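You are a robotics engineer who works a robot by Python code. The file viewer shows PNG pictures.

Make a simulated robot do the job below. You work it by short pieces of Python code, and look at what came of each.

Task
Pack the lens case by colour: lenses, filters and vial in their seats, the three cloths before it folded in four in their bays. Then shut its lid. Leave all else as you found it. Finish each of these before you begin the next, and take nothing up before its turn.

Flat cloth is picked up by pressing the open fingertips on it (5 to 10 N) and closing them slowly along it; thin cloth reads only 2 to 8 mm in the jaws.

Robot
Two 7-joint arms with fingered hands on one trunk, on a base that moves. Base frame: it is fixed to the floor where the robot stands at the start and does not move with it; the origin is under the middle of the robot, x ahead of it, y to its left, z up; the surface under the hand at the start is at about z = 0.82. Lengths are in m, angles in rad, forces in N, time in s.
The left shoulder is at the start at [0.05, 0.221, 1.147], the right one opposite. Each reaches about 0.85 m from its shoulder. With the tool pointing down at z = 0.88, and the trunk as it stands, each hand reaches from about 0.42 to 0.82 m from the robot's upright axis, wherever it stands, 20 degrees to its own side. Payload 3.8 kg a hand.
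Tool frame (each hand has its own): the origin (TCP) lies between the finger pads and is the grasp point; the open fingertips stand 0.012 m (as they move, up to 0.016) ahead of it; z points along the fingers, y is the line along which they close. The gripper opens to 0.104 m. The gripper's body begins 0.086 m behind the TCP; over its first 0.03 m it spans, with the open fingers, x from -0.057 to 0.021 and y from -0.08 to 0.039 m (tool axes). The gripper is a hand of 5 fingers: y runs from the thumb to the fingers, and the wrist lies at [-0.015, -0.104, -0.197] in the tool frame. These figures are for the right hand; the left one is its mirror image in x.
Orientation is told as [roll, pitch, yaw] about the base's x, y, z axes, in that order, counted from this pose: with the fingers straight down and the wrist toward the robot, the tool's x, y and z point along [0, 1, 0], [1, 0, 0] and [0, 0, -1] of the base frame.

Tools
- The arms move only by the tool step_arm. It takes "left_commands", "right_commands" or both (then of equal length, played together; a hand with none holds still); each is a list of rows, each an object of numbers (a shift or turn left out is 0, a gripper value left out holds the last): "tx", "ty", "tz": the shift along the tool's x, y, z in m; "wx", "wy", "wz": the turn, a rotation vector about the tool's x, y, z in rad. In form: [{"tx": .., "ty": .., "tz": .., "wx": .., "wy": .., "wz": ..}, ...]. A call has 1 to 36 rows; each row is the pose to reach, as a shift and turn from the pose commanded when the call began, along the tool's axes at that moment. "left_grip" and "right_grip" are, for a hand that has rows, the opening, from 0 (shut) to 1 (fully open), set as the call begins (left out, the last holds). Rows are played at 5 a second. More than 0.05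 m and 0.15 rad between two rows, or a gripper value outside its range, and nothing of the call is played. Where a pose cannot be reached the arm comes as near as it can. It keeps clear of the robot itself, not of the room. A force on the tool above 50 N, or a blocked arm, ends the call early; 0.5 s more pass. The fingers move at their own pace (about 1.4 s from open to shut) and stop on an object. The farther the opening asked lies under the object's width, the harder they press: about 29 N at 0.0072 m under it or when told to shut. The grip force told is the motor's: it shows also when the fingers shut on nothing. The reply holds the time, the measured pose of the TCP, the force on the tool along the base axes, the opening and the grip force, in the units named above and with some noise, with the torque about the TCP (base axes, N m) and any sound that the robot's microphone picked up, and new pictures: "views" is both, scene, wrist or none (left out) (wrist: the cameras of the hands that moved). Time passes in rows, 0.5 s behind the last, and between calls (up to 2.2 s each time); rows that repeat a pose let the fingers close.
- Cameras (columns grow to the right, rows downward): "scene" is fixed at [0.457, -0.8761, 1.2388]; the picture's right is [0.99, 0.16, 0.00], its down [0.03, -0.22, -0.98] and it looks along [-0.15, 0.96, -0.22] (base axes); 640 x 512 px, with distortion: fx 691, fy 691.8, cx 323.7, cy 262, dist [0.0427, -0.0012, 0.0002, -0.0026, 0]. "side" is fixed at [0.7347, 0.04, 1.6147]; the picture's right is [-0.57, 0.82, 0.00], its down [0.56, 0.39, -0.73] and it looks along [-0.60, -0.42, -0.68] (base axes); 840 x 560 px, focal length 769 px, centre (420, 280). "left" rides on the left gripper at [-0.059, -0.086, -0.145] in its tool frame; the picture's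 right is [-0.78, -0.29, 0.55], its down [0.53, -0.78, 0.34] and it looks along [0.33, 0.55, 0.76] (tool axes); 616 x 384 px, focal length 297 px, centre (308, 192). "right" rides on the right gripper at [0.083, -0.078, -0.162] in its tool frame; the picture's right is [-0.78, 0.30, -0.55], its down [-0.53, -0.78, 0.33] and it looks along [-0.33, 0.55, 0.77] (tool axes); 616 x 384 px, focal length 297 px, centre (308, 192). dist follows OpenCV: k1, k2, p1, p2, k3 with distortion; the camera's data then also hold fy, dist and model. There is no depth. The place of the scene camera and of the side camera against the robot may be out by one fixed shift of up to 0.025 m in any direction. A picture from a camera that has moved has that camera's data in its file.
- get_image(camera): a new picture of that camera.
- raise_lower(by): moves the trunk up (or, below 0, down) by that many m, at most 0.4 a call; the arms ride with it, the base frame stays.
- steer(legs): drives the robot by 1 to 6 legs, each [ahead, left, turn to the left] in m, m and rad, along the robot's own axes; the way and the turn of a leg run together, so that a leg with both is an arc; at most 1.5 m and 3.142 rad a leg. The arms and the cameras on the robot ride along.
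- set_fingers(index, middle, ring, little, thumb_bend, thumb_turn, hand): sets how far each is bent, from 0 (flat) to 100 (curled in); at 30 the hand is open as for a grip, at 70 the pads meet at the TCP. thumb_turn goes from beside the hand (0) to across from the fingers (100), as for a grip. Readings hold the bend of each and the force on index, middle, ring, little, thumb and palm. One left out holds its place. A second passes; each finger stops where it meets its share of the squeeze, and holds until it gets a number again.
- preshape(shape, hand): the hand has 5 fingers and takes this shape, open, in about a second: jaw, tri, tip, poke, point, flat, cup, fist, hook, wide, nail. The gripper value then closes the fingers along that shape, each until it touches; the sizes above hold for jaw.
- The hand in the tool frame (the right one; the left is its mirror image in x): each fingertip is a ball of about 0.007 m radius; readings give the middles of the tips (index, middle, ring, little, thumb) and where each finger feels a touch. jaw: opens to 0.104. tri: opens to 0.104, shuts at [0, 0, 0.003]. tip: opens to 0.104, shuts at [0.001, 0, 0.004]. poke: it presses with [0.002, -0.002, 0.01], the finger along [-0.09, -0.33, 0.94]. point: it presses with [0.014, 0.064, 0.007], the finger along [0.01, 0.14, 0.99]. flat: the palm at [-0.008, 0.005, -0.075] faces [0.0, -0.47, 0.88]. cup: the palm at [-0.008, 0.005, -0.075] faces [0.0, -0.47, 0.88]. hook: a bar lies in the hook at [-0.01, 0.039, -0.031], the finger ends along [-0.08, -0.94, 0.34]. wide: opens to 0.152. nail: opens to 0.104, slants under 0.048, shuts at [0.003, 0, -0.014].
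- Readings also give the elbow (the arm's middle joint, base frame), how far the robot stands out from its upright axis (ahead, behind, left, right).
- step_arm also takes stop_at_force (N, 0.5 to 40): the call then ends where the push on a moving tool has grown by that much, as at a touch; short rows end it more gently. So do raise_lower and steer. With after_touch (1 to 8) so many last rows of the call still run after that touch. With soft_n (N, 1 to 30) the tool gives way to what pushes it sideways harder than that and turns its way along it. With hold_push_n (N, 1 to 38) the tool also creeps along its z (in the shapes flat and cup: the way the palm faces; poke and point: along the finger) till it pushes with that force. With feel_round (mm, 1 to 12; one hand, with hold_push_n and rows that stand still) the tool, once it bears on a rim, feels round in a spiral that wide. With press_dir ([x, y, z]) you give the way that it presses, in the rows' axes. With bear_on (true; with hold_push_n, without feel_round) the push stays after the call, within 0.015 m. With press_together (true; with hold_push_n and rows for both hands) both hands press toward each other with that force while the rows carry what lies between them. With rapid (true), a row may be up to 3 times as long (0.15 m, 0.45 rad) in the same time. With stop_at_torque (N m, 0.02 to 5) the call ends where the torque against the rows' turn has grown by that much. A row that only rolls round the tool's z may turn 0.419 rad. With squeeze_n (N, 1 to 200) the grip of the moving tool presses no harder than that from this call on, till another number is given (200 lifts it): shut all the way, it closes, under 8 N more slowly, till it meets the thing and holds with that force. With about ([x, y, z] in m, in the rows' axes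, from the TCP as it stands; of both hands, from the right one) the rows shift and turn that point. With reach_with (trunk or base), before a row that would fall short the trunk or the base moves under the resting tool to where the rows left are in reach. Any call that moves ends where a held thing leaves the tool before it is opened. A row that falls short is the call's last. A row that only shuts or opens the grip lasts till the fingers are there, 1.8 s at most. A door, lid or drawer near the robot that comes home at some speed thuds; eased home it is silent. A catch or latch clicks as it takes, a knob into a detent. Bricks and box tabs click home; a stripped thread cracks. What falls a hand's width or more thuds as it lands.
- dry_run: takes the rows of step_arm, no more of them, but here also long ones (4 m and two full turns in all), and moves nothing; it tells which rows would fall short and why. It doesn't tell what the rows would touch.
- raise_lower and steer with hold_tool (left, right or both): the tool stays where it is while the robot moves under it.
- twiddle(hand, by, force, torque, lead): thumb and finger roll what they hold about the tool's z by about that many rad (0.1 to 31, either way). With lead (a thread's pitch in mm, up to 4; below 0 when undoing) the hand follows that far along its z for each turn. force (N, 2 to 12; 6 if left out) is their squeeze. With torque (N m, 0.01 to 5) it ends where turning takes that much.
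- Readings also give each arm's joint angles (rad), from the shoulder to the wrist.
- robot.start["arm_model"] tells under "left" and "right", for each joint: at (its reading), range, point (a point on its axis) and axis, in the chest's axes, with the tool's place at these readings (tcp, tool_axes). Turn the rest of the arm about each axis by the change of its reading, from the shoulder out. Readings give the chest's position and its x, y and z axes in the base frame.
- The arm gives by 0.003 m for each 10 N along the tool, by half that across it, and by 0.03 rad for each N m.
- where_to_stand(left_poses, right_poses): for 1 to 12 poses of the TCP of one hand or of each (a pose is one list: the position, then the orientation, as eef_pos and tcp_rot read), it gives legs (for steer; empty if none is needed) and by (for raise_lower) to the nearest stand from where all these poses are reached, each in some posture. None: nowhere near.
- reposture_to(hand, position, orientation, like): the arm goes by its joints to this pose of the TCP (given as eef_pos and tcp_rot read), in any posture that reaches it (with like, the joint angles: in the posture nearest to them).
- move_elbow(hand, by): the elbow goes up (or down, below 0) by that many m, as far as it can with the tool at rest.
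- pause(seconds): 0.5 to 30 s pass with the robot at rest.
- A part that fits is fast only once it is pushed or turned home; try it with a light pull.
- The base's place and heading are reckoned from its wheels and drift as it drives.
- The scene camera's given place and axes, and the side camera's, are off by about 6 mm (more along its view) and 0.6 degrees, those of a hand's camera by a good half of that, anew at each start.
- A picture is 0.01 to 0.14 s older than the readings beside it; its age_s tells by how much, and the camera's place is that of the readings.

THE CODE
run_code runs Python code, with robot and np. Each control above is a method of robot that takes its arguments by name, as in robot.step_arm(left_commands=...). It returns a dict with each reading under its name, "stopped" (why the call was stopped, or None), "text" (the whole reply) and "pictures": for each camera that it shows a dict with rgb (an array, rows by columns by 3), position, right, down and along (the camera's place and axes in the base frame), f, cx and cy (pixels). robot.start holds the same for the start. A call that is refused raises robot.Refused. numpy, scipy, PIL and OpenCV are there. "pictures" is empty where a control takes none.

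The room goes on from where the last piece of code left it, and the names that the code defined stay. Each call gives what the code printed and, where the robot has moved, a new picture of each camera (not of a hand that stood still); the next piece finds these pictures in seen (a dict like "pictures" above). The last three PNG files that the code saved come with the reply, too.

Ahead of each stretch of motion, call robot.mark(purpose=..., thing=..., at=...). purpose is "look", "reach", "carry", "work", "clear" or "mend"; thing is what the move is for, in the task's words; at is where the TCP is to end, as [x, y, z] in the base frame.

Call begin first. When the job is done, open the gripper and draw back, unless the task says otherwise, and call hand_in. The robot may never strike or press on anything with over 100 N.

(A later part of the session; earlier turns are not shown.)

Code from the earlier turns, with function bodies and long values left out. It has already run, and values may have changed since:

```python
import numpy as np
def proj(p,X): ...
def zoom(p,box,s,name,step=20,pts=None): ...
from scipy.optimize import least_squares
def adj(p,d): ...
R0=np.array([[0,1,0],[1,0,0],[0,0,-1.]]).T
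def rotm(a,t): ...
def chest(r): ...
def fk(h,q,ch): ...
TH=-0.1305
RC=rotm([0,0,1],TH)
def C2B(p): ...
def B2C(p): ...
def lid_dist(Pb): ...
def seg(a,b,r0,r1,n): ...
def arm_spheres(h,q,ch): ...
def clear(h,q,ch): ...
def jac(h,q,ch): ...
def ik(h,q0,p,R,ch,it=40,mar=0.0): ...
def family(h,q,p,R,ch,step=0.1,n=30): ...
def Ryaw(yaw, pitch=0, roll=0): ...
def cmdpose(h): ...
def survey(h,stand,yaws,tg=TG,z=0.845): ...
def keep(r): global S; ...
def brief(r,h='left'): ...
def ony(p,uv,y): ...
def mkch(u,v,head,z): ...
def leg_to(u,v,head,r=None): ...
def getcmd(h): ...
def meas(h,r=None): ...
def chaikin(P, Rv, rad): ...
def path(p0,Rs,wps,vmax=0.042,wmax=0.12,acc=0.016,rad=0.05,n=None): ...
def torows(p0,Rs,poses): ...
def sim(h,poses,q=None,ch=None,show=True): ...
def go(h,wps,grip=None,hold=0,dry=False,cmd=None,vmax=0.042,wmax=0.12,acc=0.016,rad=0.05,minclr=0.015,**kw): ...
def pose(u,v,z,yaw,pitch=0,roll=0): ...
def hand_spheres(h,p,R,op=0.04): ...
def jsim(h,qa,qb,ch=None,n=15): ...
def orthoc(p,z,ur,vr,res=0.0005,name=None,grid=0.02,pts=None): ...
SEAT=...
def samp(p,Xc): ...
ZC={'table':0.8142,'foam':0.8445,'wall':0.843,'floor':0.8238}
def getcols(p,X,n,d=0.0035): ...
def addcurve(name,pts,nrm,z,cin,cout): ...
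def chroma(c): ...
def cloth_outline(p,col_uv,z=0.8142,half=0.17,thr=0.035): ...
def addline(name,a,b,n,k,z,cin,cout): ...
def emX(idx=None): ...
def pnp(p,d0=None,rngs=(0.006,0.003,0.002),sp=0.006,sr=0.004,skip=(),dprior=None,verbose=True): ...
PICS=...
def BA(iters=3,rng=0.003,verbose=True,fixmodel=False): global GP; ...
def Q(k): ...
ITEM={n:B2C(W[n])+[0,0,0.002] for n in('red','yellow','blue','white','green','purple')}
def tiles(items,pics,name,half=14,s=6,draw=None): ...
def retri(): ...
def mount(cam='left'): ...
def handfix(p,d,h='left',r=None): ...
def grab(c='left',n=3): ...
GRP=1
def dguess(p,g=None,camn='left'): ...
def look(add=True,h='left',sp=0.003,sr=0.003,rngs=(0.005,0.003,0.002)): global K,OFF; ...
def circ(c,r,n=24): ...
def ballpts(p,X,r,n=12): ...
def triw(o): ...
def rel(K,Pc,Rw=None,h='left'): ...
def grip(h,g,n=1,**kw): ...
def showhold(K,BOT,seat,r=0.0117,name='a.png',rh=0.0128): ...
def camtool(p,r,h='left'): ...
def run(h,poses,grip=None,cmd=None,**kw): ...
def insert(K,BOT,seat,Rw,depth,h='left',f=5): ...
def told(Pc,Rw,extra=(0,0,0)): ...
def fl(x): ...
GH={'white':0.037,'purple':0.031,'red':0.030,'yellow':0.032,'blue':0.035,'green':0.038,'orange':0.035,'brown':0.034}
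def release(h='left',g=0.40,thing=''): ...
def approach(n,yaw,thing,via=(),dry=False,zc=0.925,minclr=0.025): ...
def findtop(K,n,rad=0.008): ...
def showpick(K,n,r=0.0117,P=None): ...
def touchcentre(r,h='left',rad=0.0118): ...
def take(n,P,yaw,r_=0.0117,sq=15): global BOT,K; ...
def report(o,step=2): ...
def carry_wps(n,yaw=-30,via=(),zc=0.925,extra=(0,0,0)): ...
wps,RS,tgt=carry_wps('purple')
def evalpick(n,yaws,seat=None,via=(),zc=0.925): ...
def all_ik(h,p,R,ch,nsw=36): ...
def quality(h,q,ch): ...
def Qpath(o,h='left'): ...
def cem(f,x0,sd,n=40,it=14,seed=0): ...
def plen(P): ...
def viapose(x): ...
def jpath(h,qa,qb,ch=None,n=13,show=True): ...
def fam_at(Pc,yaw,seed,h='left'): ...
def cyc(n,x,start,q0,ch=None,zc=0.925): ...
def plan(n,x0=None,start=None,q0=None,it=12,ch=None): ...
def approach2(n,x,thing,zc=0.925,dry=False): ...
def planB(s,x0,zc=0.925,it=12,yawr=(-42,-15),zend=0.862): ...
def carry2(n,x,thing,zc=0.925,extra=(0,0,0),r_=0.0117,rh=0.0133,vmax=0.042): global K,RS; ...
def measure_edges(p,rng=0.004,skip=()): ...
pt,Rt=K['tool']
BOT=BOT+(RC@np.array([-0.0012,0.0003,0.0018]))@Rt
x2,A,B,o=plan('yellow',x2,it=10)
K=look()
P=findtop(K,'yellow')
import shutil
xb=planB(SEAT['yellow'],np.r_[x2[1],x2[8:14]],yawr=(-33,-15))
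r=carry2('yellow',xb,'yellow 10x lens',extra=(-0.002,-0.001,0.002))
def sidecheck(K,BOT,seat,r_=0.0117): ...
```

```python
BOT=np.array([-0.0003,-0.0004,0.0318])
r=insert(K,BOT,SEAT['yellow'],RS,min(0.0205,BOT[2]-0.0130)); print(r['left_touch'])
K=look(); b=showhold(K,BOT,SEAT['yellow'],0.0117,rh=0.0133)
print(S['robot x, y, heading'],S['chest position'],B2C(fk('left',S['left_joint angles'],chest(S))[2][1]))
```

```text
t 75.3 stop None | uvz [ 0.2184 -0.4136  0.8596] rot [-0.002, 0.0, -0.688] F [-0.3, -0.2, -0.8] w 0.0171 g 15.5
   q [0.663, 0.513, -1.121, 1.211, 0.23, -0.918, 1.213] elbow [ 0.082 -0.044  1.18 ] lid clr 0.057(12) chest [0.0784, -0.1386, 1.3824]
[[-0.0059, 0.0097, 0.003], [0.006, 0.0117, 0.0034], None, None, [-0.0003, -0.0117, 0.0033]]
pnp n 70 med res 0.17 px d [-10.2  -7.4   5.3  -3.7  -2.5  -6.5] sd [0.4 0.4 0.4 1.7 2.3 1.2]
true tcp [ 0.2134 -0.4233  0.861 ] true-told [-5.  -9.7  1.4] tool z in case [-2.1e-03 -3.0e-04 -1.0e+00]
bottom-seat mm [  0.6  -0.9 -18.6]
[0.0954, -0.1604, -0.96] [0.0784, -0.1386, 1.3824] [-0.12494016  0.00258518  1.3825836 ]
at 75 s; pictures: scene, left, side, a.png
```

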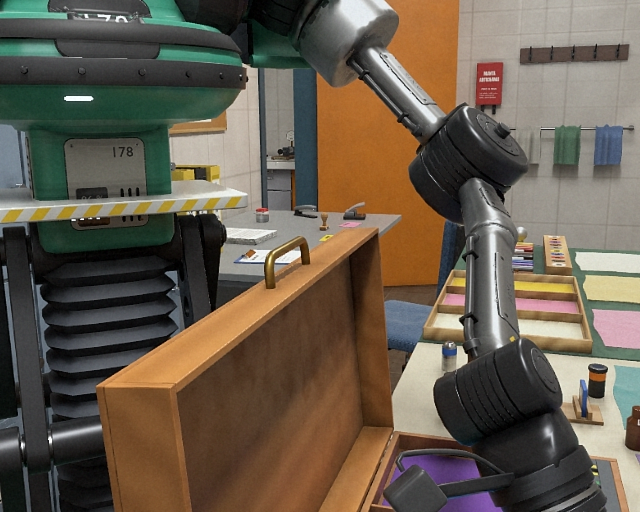

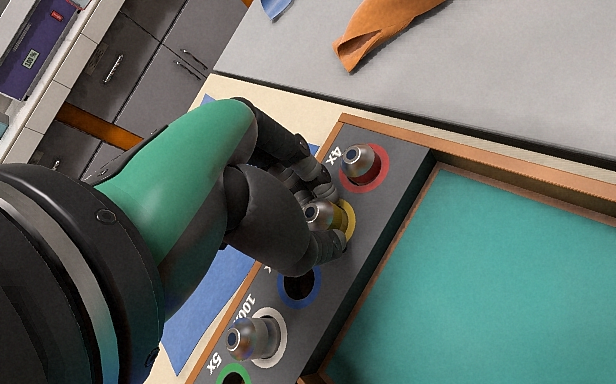

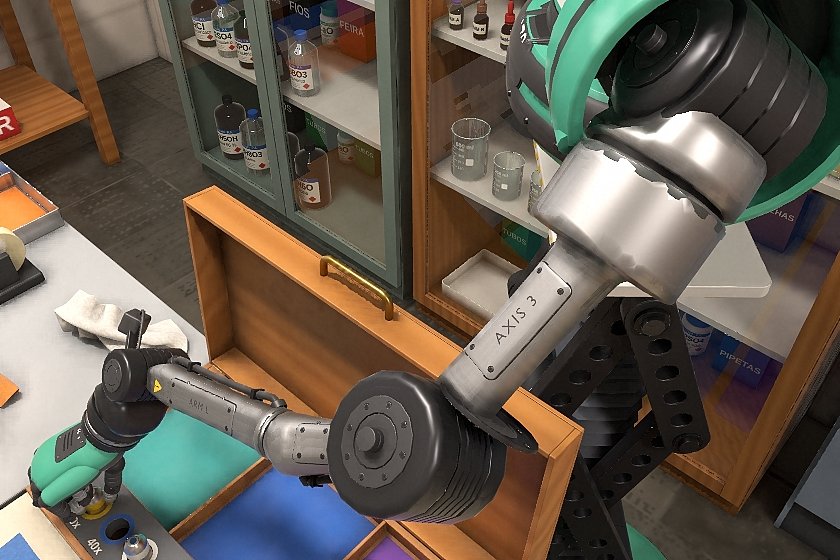

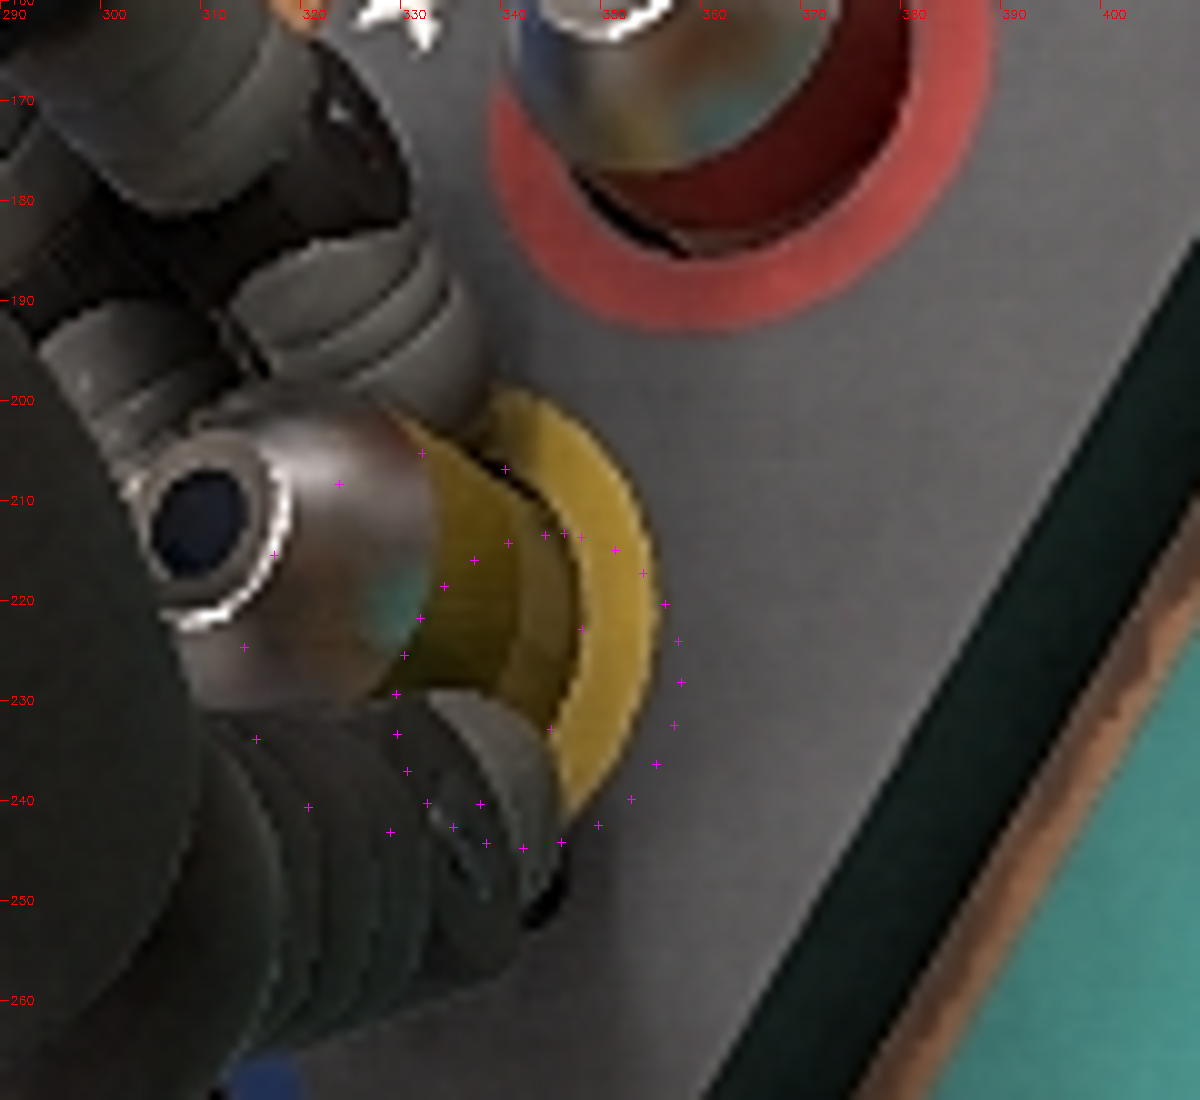

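```python
def mkch2(u,v,head,z=1.3825):
    Rz=rotm([0,0,1],TH+head); b=C2B([u,v,0]); return b+Rz@np.array([-0.028,0,z]),Rz
def ride(ch2,pz=0.925):
    p0,R_0=meas('left'); p0=p0.copy(); p0[2]=pz; q,e=ik('left',S['left_joint angles'],p0,R_0,chest(S)); p,R,_,_=fk('left',q,ch2); return (p,R),q
for stand in[(-0.275,-0.07,-38),(-0.275,-0.10,-25)]:
    ch2=mkch2(stand[0],stand[1],np.radians(stand[2])); stt,q=ride(ch2); print(stand,'hand',B2C(stt[0]),'shoulder',B2C(fk('left',q,ch2)[2][1]))
    for n,y0 in(('blue',-55),('green',-60),('orange',10)):
        b=ITEM[n]; x0=[y0,-28,0.25,0.05,0.935,(y0-30)/2,0,0,0.25,0.05,0.935,(y0-30)/2,0,0]
        x,A,B,o=plan(n,x0,start=stt,q0=q,ch=ch2,it=12); stt=B[-1]; q=o[-1][3]
```

```text
(-0.275, -0.07, -38) hand [ 0.27681857 -0.2579967   0.92531933] shoulder [-0.12959201  0.09710166  1.38269784]
blue cost 19.80 [-39.76, -28.45, 0.25, 0.01, 0.92, -36.66, -2.16, 6.37, 0.22, 0.03, 0.94, -36.83, 11.57, 2.97] {'clr': 1.27, 'q6': 1.08, 'lim': 0.16, 'elb': 2.63, 'dq': 1.01, 'err': 1.49} len 1.64 rows 19 23 minclr row 41 sph 12
  pick q [ 0.21  1.6  -2.09  1.74 -1.5  -0.96  2.96] end q [ 0.86  0.21 -1.38  0.94  0.3  -0.91  1.31] [ 0.07 -0.02  1.2 ] end clr 0.057
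green cost 2.80 [-41.39, -34.28, 0.26, 0.0, 0.92, -32.28, 3.15, 4.11, 0.24, 0.02, 0.94, -37.19, 2.85, 2.51] {'clr': 1.1, 'q6': 1.14, 'lim': 2.3, 'elb': 2.8, 'dq': 1.41, 'err': 1.49} len 1.40 rows 20 18 minclr row 13 sph 47
  pick q [ 0.34  1.6  -1.9   2.05 -1.06 -0.74  2.43] end q [ 0.72  0.55 -1.31  1.36  0.25 -0.91  1.25] [0.09 0.09 1.19] end clr 0.080
orange cost 2.71 [-2.46, -6.04, 0.24, 0.04, 0.93, -7.91, 1.15, -0.6, 0.23, 0.04, 0.94, -8.48, -0.42, 0.02] {'clr': 1.65, 'q6': 1.0, 'lim': 1.31, 'elb': 4.17, 'dq': 1.79, 'err': 1.49} len 1.36 rows 18 17 minclr row 34 sph 27
  pick q [ 0.33  1.61 -1.6   1.64 -0.53 -0.47  2.67] end q [ 0.6   0.57 -1.2   1.46  0.12 -1.16  1.51] [0.08 0.11 1.17] end clr 0.074
(-0.275, -0.1, -25) hand [ 0.30496555 -0.15904619  0.92531933] shoulder [-0.1709085   0.09552853  1.38269784]
blue cost 20.05 [-59.6, -25.9, 0.24, 0.05, 0.94, -34.18, -9.15, -0.99, 0.21, 0.04, 0.94, -35.54, -8.01, -1.91] {'clr': 1.16, 'q6': 0.18, 'lim': 1.49, 'elb': 1.96, 'dq': 0.87, 'err': 1.49} len 1.66 rows 17 23 minclr row 39 sph 12
  pick q [ 0.2   1.65 -1.73  1.59  0.87  0.65  0.13] end q [ 0.96 -0.03 -1.63  0.74  0.45 -0.8   1.31] [ 0.03 -0.04  1.22] end clr 0.052
green cost 3.13 [-34.73, -28.72, 0.28, -0.01, 0.91, -33.92, 3.78, 5.1, 0.25, 0.05, 0.94, -35.68, 1.65, 11.38] {'clr': 1.02, 'q6': 0.95, 'lim': 1.61, 'elb': 2.18, 'dq': 1.17, 'err': 1.49} len 1.46 rows 20 18 minclr row 14 sph 47
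  pick q [ 0.79  1.57 -2.13  2.02 -0.91 -0.54  2.24] end q [ 0.89  0.35 -1.56  1.22  0.33 -0.87  1.31] [0.06 0.07 1.2 ] end clr 0.080
orange cost 2.79 [8.27, -14.73, 0.24, 0.06, 0.93, -9.1, 0.82, -0.47, 0.24, 0.01, 0.93, -11.47, 0.07, -0.02] {'clr': 1.65, 'q6': 1.0, 'lim': 3.08, 'elb': 3.72, 'dq': 1.85, 'err': 1.49} len 1.40 rows 18 17 minclr row 34 sph 27
  pick q [ 0.62  1.44 -1.63  1.55  0.02 -0.45  2.05] end q [ 0.84  0.43 -1.53  1.35  0.25 -1.05  1.54] [0.06 0.09 1.2 ] end clr 0.074
at 75 s; pictures: none, as the robot has not moved
```

```python
for stand in[(-0.27,-0.04,-40),(-0.265,-0.015,-48)]:
    ch2=mkch2(stand[0],stand[1],np.radians(stand[2])); stt,q=ride(ch2); print(stand,'hand',B2C(stt[0]),'shoulder',B2C(fk('left',q,ch2)[2][1]))
    x0=[-45,-35,0.25,0.01,0.92,-36.66,-2.16,6.37,0.22,0.03,0.94,-36.83,11.57,2.97]
    x,A,B,o=plan('blue',x0,start=stt,q0=q,ch=ch2,it=18)
```

```text
(-0.27, -0.04, -40) hand [ 0.27492143 -0.24714037  0.92531933] shoulder [-0.11884882  0.1219252   1.38269784]
blue cost 8.53 [-48.47, -43.6, 0.24, 0.01, 0.91, -36.8, -2.28, 4.24, 0.2, 0.01, 0.93, -42.84, 7.0, 1.52] {'clr': 1.04, 'q6': 1.15, 'lim': 0.55, 'elb': 2.41, 'dq': 1.02, 'err': 1.49} len 1.59 rows 19 22 minclr row 28 sph 47
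  pick q [ 0.1   1.6  -1.98  1.78 -1.55 -0.94  2.86] end q [ 0.85  0.2  -1.32  0.87  0.37 -0.75  1.03] [ 0.07 -0.    1.2 ] end clr 0.060
(-0.265, -0.015, -48) hand [ 0.24578992 -0.2959629   0.92531933] shoulder [-0.09278418  0.12431317  1.38269784]
blue cost 3.56 [-68.19, -42.12, 0.22, 0.02, 0.93, -42.6, 1.13, 11.77, 0.19, -0.01, 0.93, -46.42, 2.01, -2.49] {'clr': 1.14, 'q6': 1.23, 'lim': 0.96, 'elb': 2.7, 'dq': 1.1, 'err': 1.49} len 1.70 rows 20 22 minclr row 9 sph 47
  pick q [-0.13  1.54 -1.87  1.74 -1.68 -1.02  2.76] end q [ 0.75  0.29 -1.13  0.96  0.26 -0.83  1.04] [0.09 0.01 1.18] end clr 0.063
at 75 s; pictures: none, as the robot has not moved
```

```python
xbl=x
release(thing='yellow 10x lens')
p0,R_0=meas('left'); robot.mark(purpose='clear',thing='yellow 10x lens',at=fl(p0+[0,0,0.065]))
go('left',[(p0+[0,0,0.065],R_0)],acc=0.02)
def leg_true(u,v,head):
    o=[GP[('odo',GRP,a)] for a in range(3)]; t=B2C(told([u,v,0],R0)[0]); return leg_to(t[0],t[1],head-o[2])
L=leg_to(-0.268,-0.012,np.radians(-47.5)); print(L)
robot.mark(purpose='reach',thing='blue 40x lens',at=fl(C2B([0.245,-0.29,0.925])))
r=keep(robot.steer(legs=[L],stop_at_force=10)); brief(r); print(r['robot x, y, heading'],B2C([*r['robot x, y, heading'][:2],0]))
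for a in range(3): GP[('odo',2,a)]=GP[('odo',1,a)]
GRP=2; K=look(sp=0.006,rngs=(0.008,0.004,0.002)); BA(2,0.002,False); print([round(GP[('odo',g,a)]*1e3,1) for g in(1,2) for a in range(3)],ZC)
```

```text
t 77.0 stop None | uvz [ 0.2182 -0.4137  0.8601] rot [-0.002, 0.0, -0.688] F [-0.4, -0.4, -0.2] w 0.0413 g 0.0
   q [0.663, 0.513, -1.121, 1.213, 0.23, -0.918, 1.215] elbow [ 0.082 -0.044  1.18 ] lid clr 0.057(12) chest [0.0783, -0.1386, 1.3824]
   tips [[-0.009, 0.0284, 0.0044], [0.0093, 0.0283, 0.0038], [0.0249, -0.0064, -0.0556], [0.0374, -0.0077, -0.0631], [0.0004, -0.0292, 0.0025]] ff [0.0, 0.1, 0.1, 0.1, 0.1, 0.1]
t 78.2 stop None | uvz [ 0.2185 -0.4139  0.9255] rot [-0.002, -0.002, -0.688] F [-0.2, -0.1, 0.1] w 0.0413 g 0.0
   q [0.689, 0.607, -1.066, 1.431, 0.3, -1.079, 1.166] elbow [ 0.1   -0.026  1.196] lid clr 0.080(12) chest [0.0782, -0.1386, 1.3824]
   sim q [ 0.702  0.611 -1.085  1.428  0.308 -1.076  1.176] rows 4
[-0.07446481642692149, 0.10455754916704835, 0.0004686053026934367]
t 84.1 stop None | uvz [ 0.2468 -0.2885  0.9253] rot [-0.001, -0.001, -0.686] F [-0.2, 0.3, 0.1] w 0.0413 g 0.1
   q [0.691, 0.607, -1.068, 1.431, 0.3, -1.079, 1.166] elbow [0.127 0.099 1.196] lid clr 0.120(47) chest [0.122, -0.0188, 1.3826]
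[0.1377, -0.0445, -0.955] [-0.26795136 -0.01711401  0.        ]
pnp n 178 med res 0.07 px d [-9.2 -8.   4.9 -4.4 -2.4 -7.7] sd [0.3 0.3 0.2 0.9 1.1 0.5]
true tcp [ 0.243  -0.299   0.9263] true-told [ -3.9 -10.5   1. ] tool z in case [-8.e-04 -7.e-04 -1.e+00]
[np.float64(1.6), np.float64(-0.5), np.float64(-15.3), np.float64(-0.1), np.float64(-0.8), np.float64(-17.1)] {'table': np.float64(0.8183166784060167), 'foam': np.float64(0.8480291801682618), 'wall': np.float64(0.8471870168535309), 'floor': np.float64(0.8277922910994621)}
at 84 s; pictures: scene, right, left, side
```

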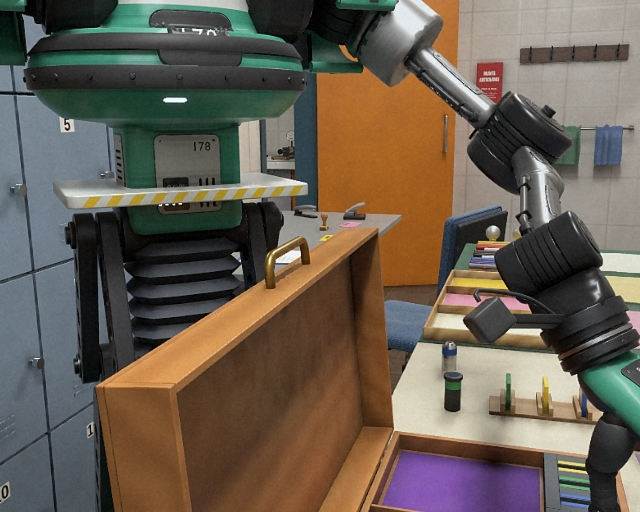

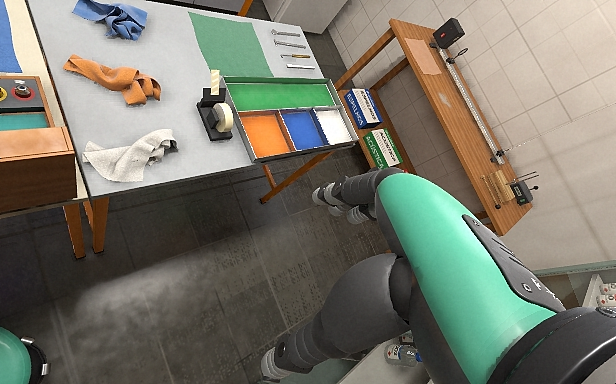

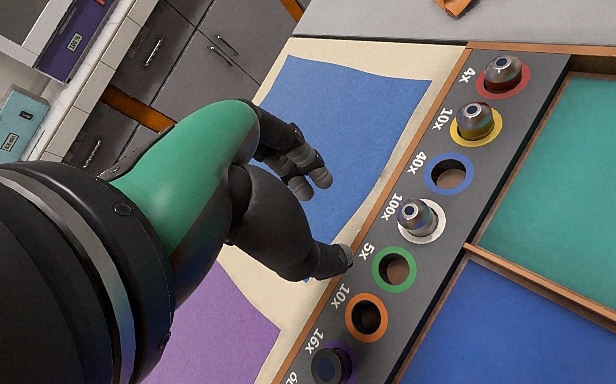

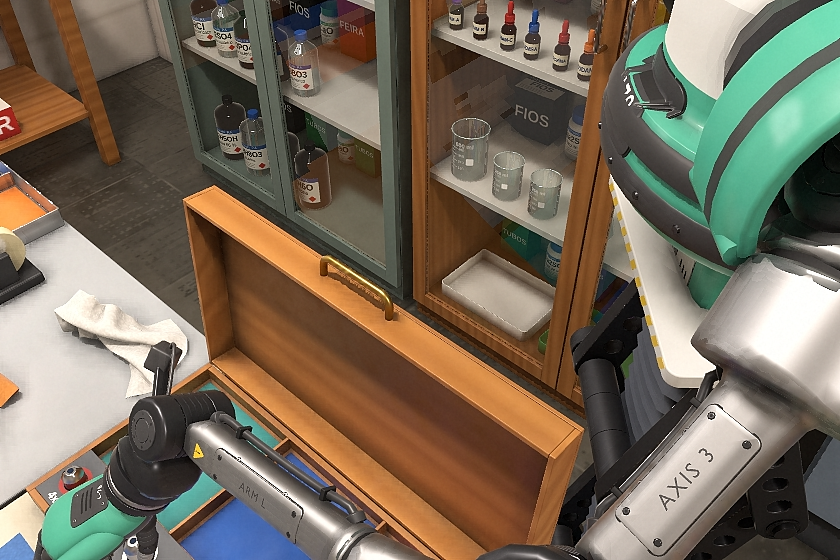

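```python
ZT=ZC['table']-0.0003; ZF=ZC['foam']; retri()
def cyc(n,x,start,q0,ch=None,zc=0.927):
    it=ITEM[n]; p0,R_0=start; up=p0.copy(); up[2]=max(zc,p0[2]+0.0005); Rw=Ryaw(np.radians(x[0])); RS_=Ryaw(np.radians(np.clip(x[1],-33,10))); s=SEAT[n]
    A=path(p0,R_0,[(up,R_0),viapose(x[2:8]),told([it[0],it[1],zc],Rw),told([it[0],it[1],ZT+GH[n]],Rw)],rad=0.06)
    B=path(*A[-1],[told([it[0],it[1],zc+0.005],Rw),viapose(x[8:14]),told([s[0],s[1],zc+0.005],RS_),told([s[0],s[1],0.862],RS_)],rad=0.06)
    o=sim('left',A+B,q=q0,ch=ch,show=False); return A,B,o
xbl[1]=-32
x3,A,B,o=plan('blue',xbl,it=12)
assert min(Qpath(o).values())>0.8
approach2('blue',x3,'blue 40x lens',zc=0.927)
K=look(); P=findtop(K,'blue'); showpick(K,'blue'); zoom(K['p'],(0,0,616,384),2,'b.png',0,K['M'][:,1:3]);
```

```text
red [0.0621 0.0542 0.8594] h 0.0420 [0.4 0.3 0.1]
yellow [-0.002   0.1109  0.8627] h 0.0454 [0.2 0.2]
blue [0.0325 0.2985 0.8673] h 0.0499 [0.7 0.6 0.2]
white [ 0.4399 -0.1948  0.8686] h 0.0512 [0.4 0.9 1.1 1.5 0.6 1. ]
green [0.0545 0.1466 0.8709] h 0.0536 [0.3 0.2 0.2]
purple [0.2225 0.0618 0.8581] h 0.0408 [0.6 0.4 0.2 0.4 0.3]
orange [0.2528 0.2525 0.8643] h 0.0470 [0.6 0.6]
brown [0.2846 0.0948 0.8778] h 0.0605 [0.6 0.5 0.6]
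blue cost 3.72 [-74.59, -32.62, 0.21, 0.01, 0.93, -42.66, 2.46, 10.22, 0.19, -0.03, 0.93, -49.98, 2.44, -0.45] {'clr': 1.02, 'q6': 1.11, 'lim': 0.94, 'elb': 2.46, 'dq': 1.01, 'err': 1.49} len 1.74 rows 19 22 minclr row 40 sph 12
  pick q [-0.15  1.57 -1.8   1.72 -1.8  -0.96  2.77] end q [ 0.75  0.21 -1.07  0.89  0.16 -0.91  1.17] [ 0.07 -0.    1.18] end clr 0.046
t 88.3 stop None | uvz [0.0256 0.3047 0.8977] rot [0.0, 0.002, -1.415] F [0.1, 0.1, -0.2] w 0.0444 g 0.0
   q [-0.202, 1.717, -1.78, 1.869, -1.824, -0.977, 2.756] elbow [0.116 0.328 1.397] lid clr 0.214(0) chest [0.1218, -0.0196, 1.3818]
   sim q [-0.163  1.714 -1.814  1.866 -1.828 -0.974  2.758] rows 19
pnp n 47 med res 0.13 px d [ 4.9 -1.4  3.9 -6.2 -1.2 -7.5] sd [0.8 1.4 1.5 2.6 3.3 1.3]
true tcp [0.033  0.3003 0.8976] true-told [ 7.4 -4.5 -0.1] tool z in case [ 0.0021  0.0019 -1.    ]
top [0.0331 0.3005 0.8673] shift mm [0.6 2.1 0. ] size mm [4.8 4.8]
at 88 s; pictures: scene, left, side, a.png, b.png
```

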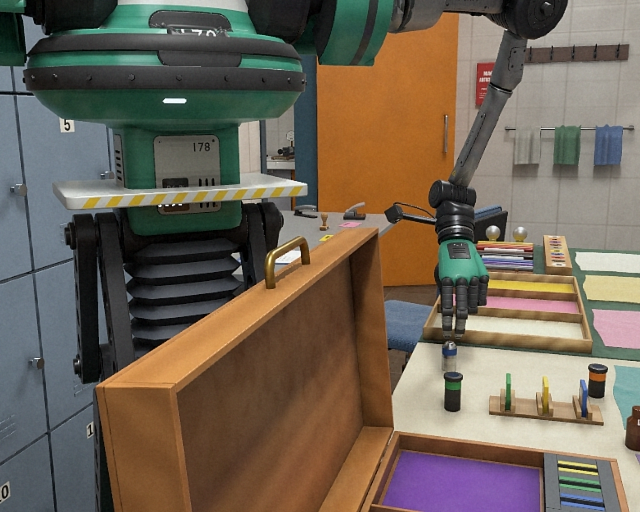

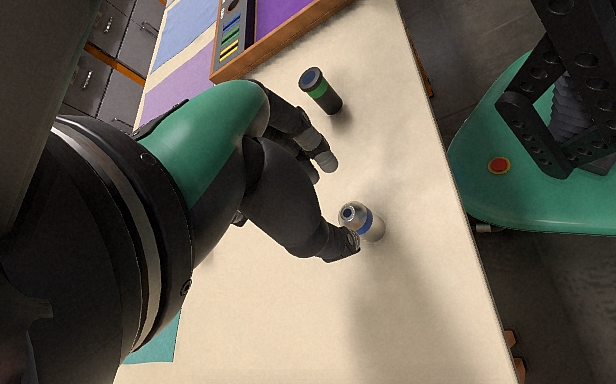

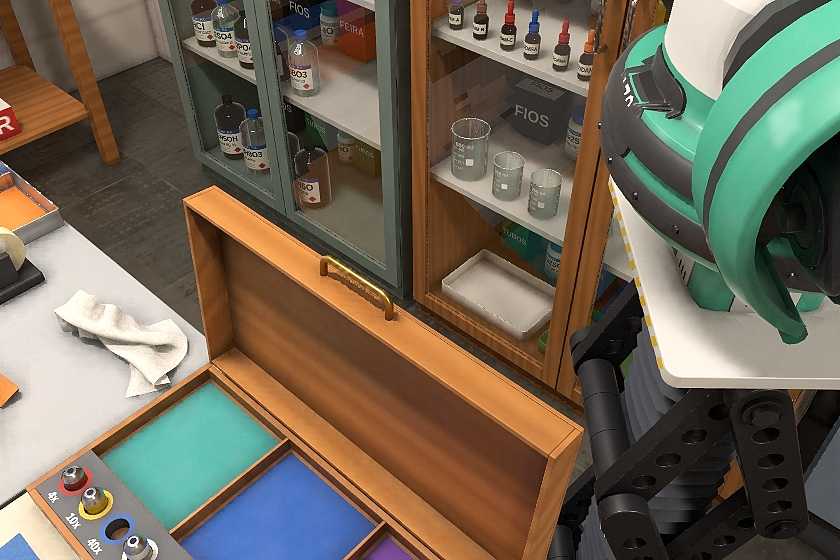

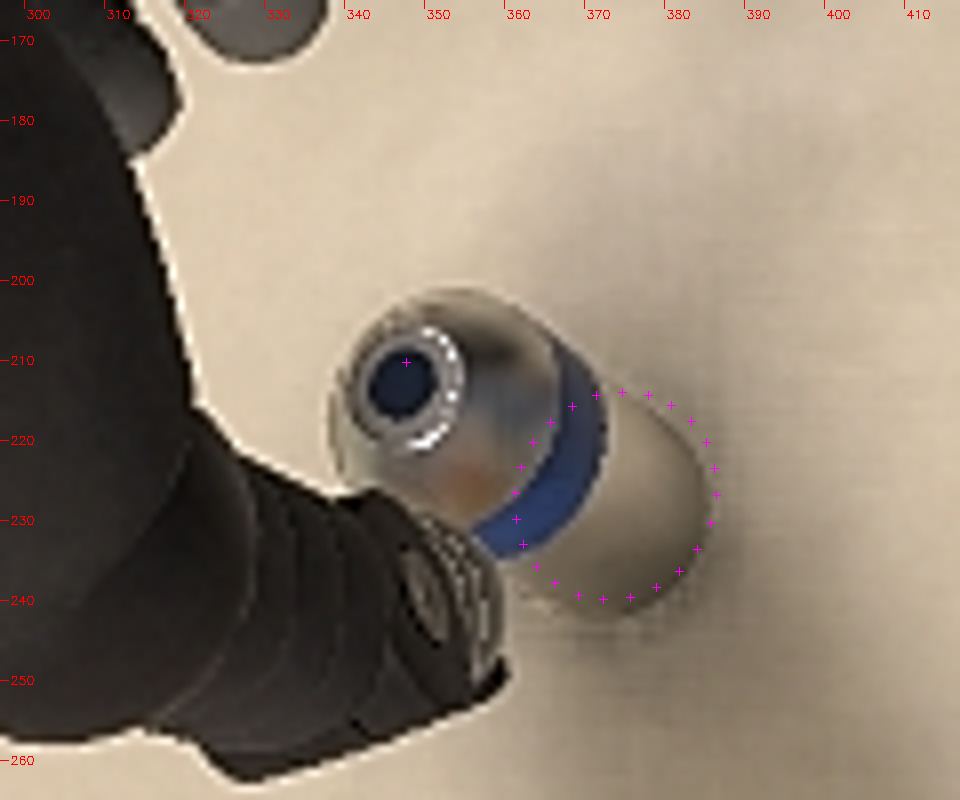

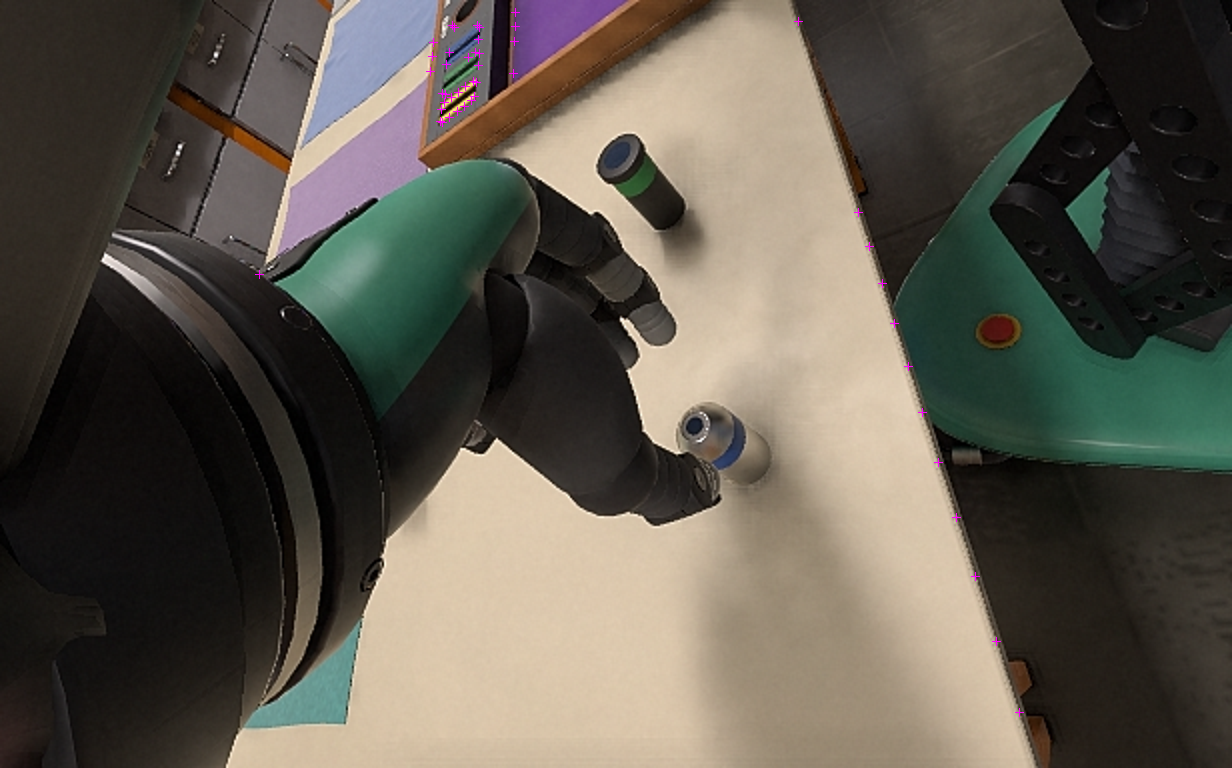

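```python
r=take('blue',P+[0.0004,-0.0005,-0.0013],x3[0]); shutil.copy('a.png','b.png')
assert r['left_width']>0.008
xb=planB(SEAT['blue'],np.r_[x3[1],x3[8:14]],zc=0.93,yawr=(-32,-15))
r=carry2('blue',xb,'blue 40x lens',zc=0.93,extra=(-0.002,-0.001,0.002)); print(r['left_fingertips'],r['left_finger forces'],touchcentre(r))
sidecheck(K,BOT,SEAT['blue'])
```

```text
t 89.4 stop None | uvz [0.0265 0.3042 0.8533] rot [-0.002, 0.0, -1.414] F [0.0, 0.1, -0.3] w 0.0444 g 0.1
   q [-0.192, 1.576, -1.759, 1.728, -1.798, -0.956, 2.772] elbow [0.109 0.333 1.356] lid clr 0.214(0) chest [0.1218, -0.0194, 1.3818]
   sim q [-0.186  1.574 -1.766  1.725 -1.799 -0.957  2.771] rows 4
t 91.1 stop None | uvz [0.0265 0.3044 0.8536] rot [-0.002, 0.002, -1.414] F [0.0, 0.2, -0.1] w 0.0178 g 11.0
   q [-0.192, 1.576, -1.759, 1.728, -1.798, -0.956, 2.77] elbow [0.11  0.333 1.356] lid clr 0.214(0) chest [0.1218, -0.0194, 1.3818]
   tips [[-0.009, 0.0165, 0.0041], [0.0085, 0.0166, 0.0039], [0.0245, -0.0068, -0.0563], [0.0362, -0.0082, -0.0629], [-0.0001, -0.0161, 0.0035]] ff [2.6, 4.5, 0.1, 0.1, 7.0, 0.1]
pnp n 33 med res 0.13 px d [ 5.6 -1.4  4.5 -5.9  1.1 -9.6] sd [0.6 1.6 1.4 2.6 2.9 1.6]
true tcp [0.0341 0.2998 0.8539] true-told [ 7.6 -4.6  0.3] tool z in case [-0.0021  0.0014 -1.    ]
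bottom in tool (if unmoved) [-0.5 -0.3 35.9] touch centre [-0.00106134  0.00196804  0.00336667] [[-0.0062, 0.0125, 0.0039], [0.0053, 0.0118, 0.0039], None, None, [0.0001, -0.0097, 0.0023]]
cost 2.08 [-32.0, 0.19, -0.04, 0.93, -46.34, 3.29, 0.06] {'clr': 1.0, 'q6': 1.23, 'lim': 0.94, 'elb': 2.47, 'dq': 1.05, 'err': 1.49} len 0.93 rows 22 minclr row 21 sph 12 end q [ 0.74  0.21 -1.06  0.89  0.15 -0.92  1.18] [ 0.07 -0.    1.18] end clr 0.045
t 96.0 stop None | uvz [ 0.2194 -0.3677  0.8934] rot [0.002, 0.0, -0.675] F [-0.1, 0.0, -0.6] w 0.015 g 15.3
   q [0.77, 0.279, -1.091, 1.031, 0.208, -1.011, 1.175] elbow [0.086 0.01  1.186] lid clr 0.064(12) chest [0.1219, -0.0193, 1.3827]
   sim q [ 0.743  0.266 -1.032  1.032  0.174 -1.015  1.145] rows 22
pnp n 129 med res 0.07 px d [-10.6  -7.8   6.5  -4.5  -3.8  -8.5] sd [0.2 0.2 0.2 0.9 1.3 0.6]
true tcp [ 0.2142 -0.378   0.8958] true-told [ -5.2 -10.3   2.4] tool z in case [ 0.0018  0.0026 -1.    ]
bottom-seat mm [ 1.6  0.1 11.8]
[[-0.0063, 0.0109, 0.004], [0.0071, 0.0121, 0.0045], None, None, [0.0, -0.0101, 0.003]]
[[-0.0086, 0.0147, 0.0048], [0.0088, 0.015, 0.0037], [0.0248, -0.0047, -0.0664], [0.0372, -0.0053, -0.071], [-0.0001, -0.0161, 0.0035]] [6.6, 10.2, 0.0, 0.0, 14.0, 0.0] [0.00123736 0.00175476 0.00383333]
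at 96 s; pictures: scene, left, side, b.png, a.png, c.png
```

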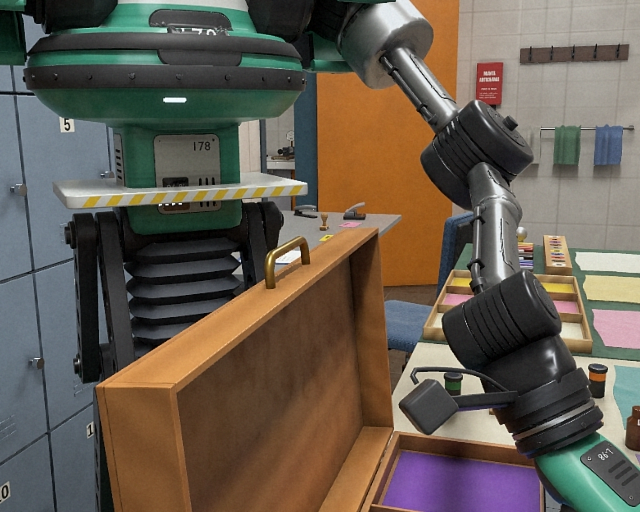

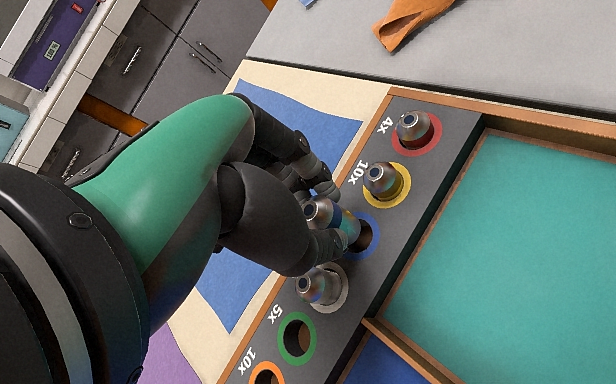

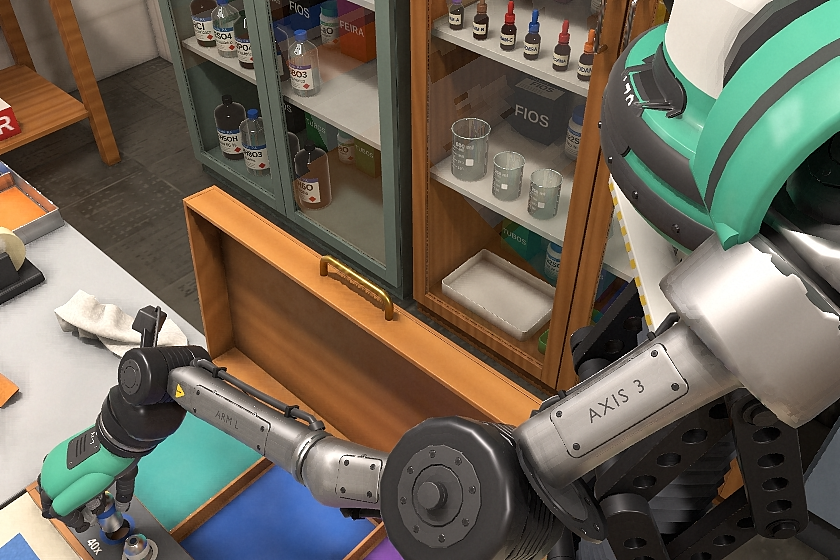

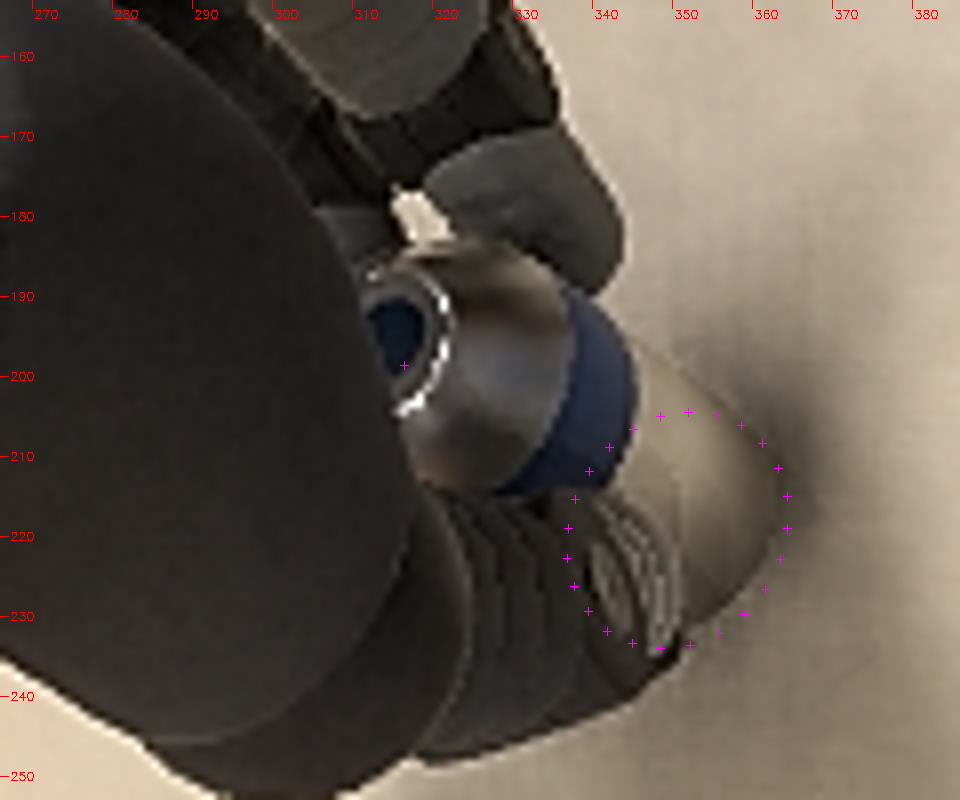

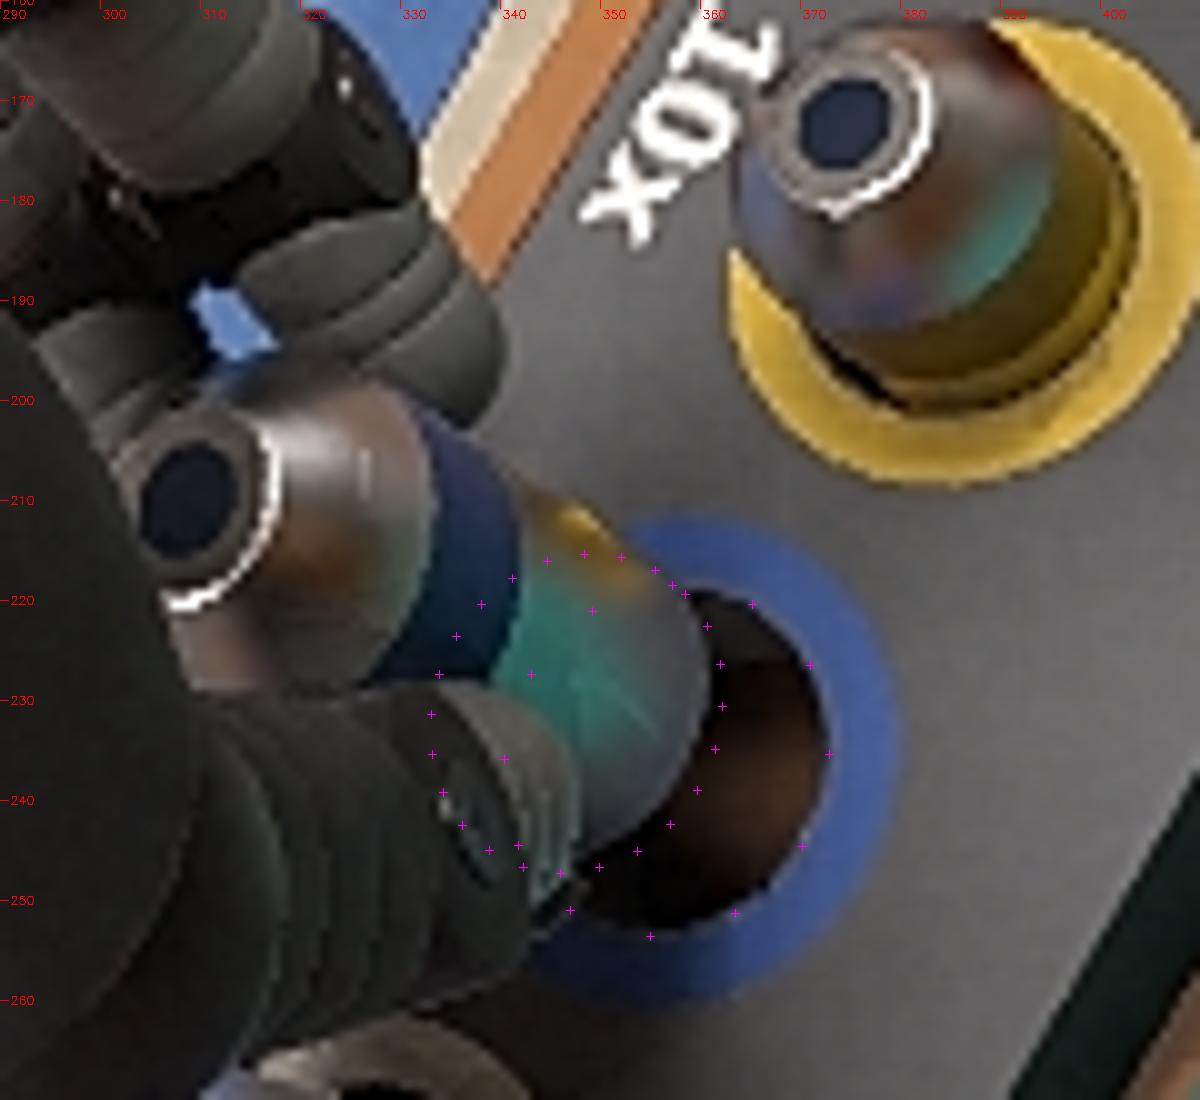

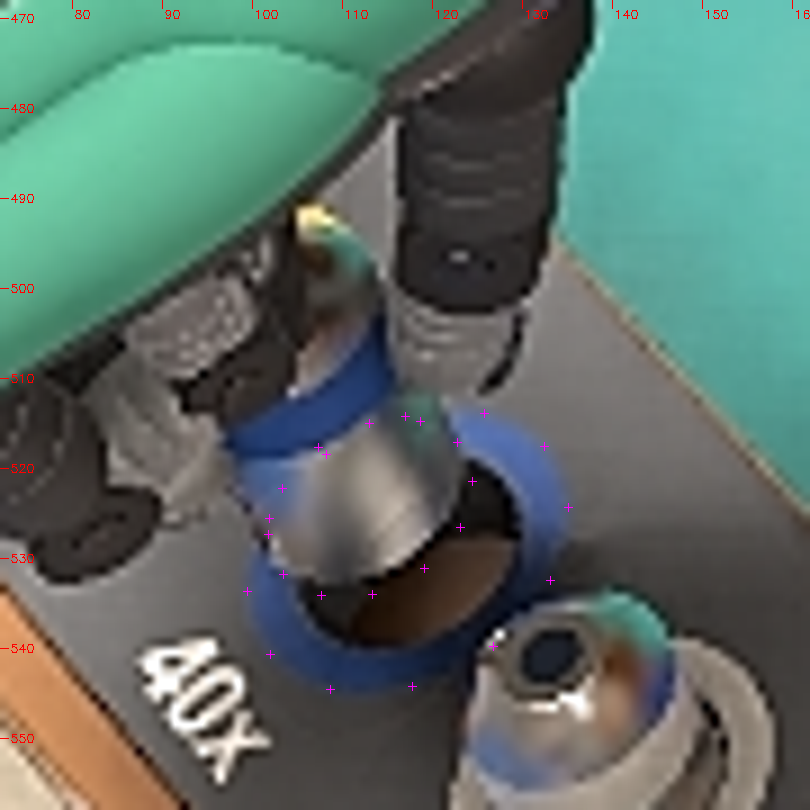

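```python
def fixbot(K,BOT,dh,ds=None,dsc=None):
    pt,Rt=K['tool']; b=pt+Rt@BOT; obs=[(Q(K),np.array(dh),0.4)]
    if ds is not None: obs.append((Q(PICS[6]),np.array(ds),0.5))
    if dsc is not None: obs.append((Q(PICS[5]),np.array(dsc),0.5))
    s=least_squares(lambda d:np.r_[np.concatenate([(proj(p,(b+d)[None])[0]-proj(p,b[None])[0]-o)/sg for p,o,sg in obs]),d/[0.002,0.002,0.001]],np.zeros(3),x_scale=0.001)
    print('shift (case) mm',np.round(RC.T@s.x*1e3,1),'BOT',np.round((BOT+s.x@Rt)*1e3,1)); return BOT+s.x@Rt
BOT=fixbot(K,BOT,(-1.3,-1.2),(-0.7,-1.4))
r=insert(K,BOT,SEAT['blue'],RS,min(0.0205,BOT[2]-0.0130)); print(r['left_touch'])
K=look(); b=showhold(K,BOT,SEAT['blue'],0.0117,rh=0.0133)
x4,A,B,o=plan('green',[-45,-30,0.26,0.0,0.92,-32,3,4,0.24,0.02,0.94,-37,3,2.5],it=12)
```

```text
shift (case) mm [ 0.2 -0.4  1.8] BOT [-0.7  0.1 34.2]
t 98.3 stop None | uvz [ 0.2175 -0.3677  0.8595] rot [0.002, -0.002, -0.674] F [0.0, 0.2, -0.4] w 0.015 g 14.5
   q [0.756, 0.213, -1.1, 0.885, 0.168, -0.909, 1.196] elbow [ 0.071 -0.002  1.18 ] lid clr 0.048(12) chest [0.1216, -0.0198, 1.3826]
[[-0.0057, 0.0107, 0.0037], [0.0062, 0.0124, 0.0042], None, None, [0.0, -0.0117, 0.0029]]
pnp n 100 med res 0.09 px d [-10.6  -7.6   6.6  -5.7  -6.3  -9.1] sd [0.2 0.2 0.3 0.8 1.5 0.7]
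true tcp [ 0.2126 -0.378   0.8622] true-told [ -4.9 -10.3   2.7] tool z in case [ 6.e-03  6.e-04 -1.e+00]
bottom-seat mm [  0.3  -0.4 -20. ]
green cost 2.63 [-36.45, -33.53, 0.22, 0.01, 0.92, -34.24, 0.64, 1.14, 0.21, 0.01, 0.93, -36.57, -1.03, -1.39] {'clr': 1.04, 'q6': 1.52, 'lim': 2.37, 'elb': 2.63, 'dq': 1.26, 'err': 1.5} len 1.32 rows 19 17 minclr row 23 sph 47
  pick q [-0.19  1.51 -1.45  2.14 -0.88 -1.    2.41] end q [ 0.53  0.51 -1.    1.34  0.12 -1.    1.19] [0.09 0.1  1.16] end clr 0.083
at 98 s; pictures: scene, left, side, a.png
```

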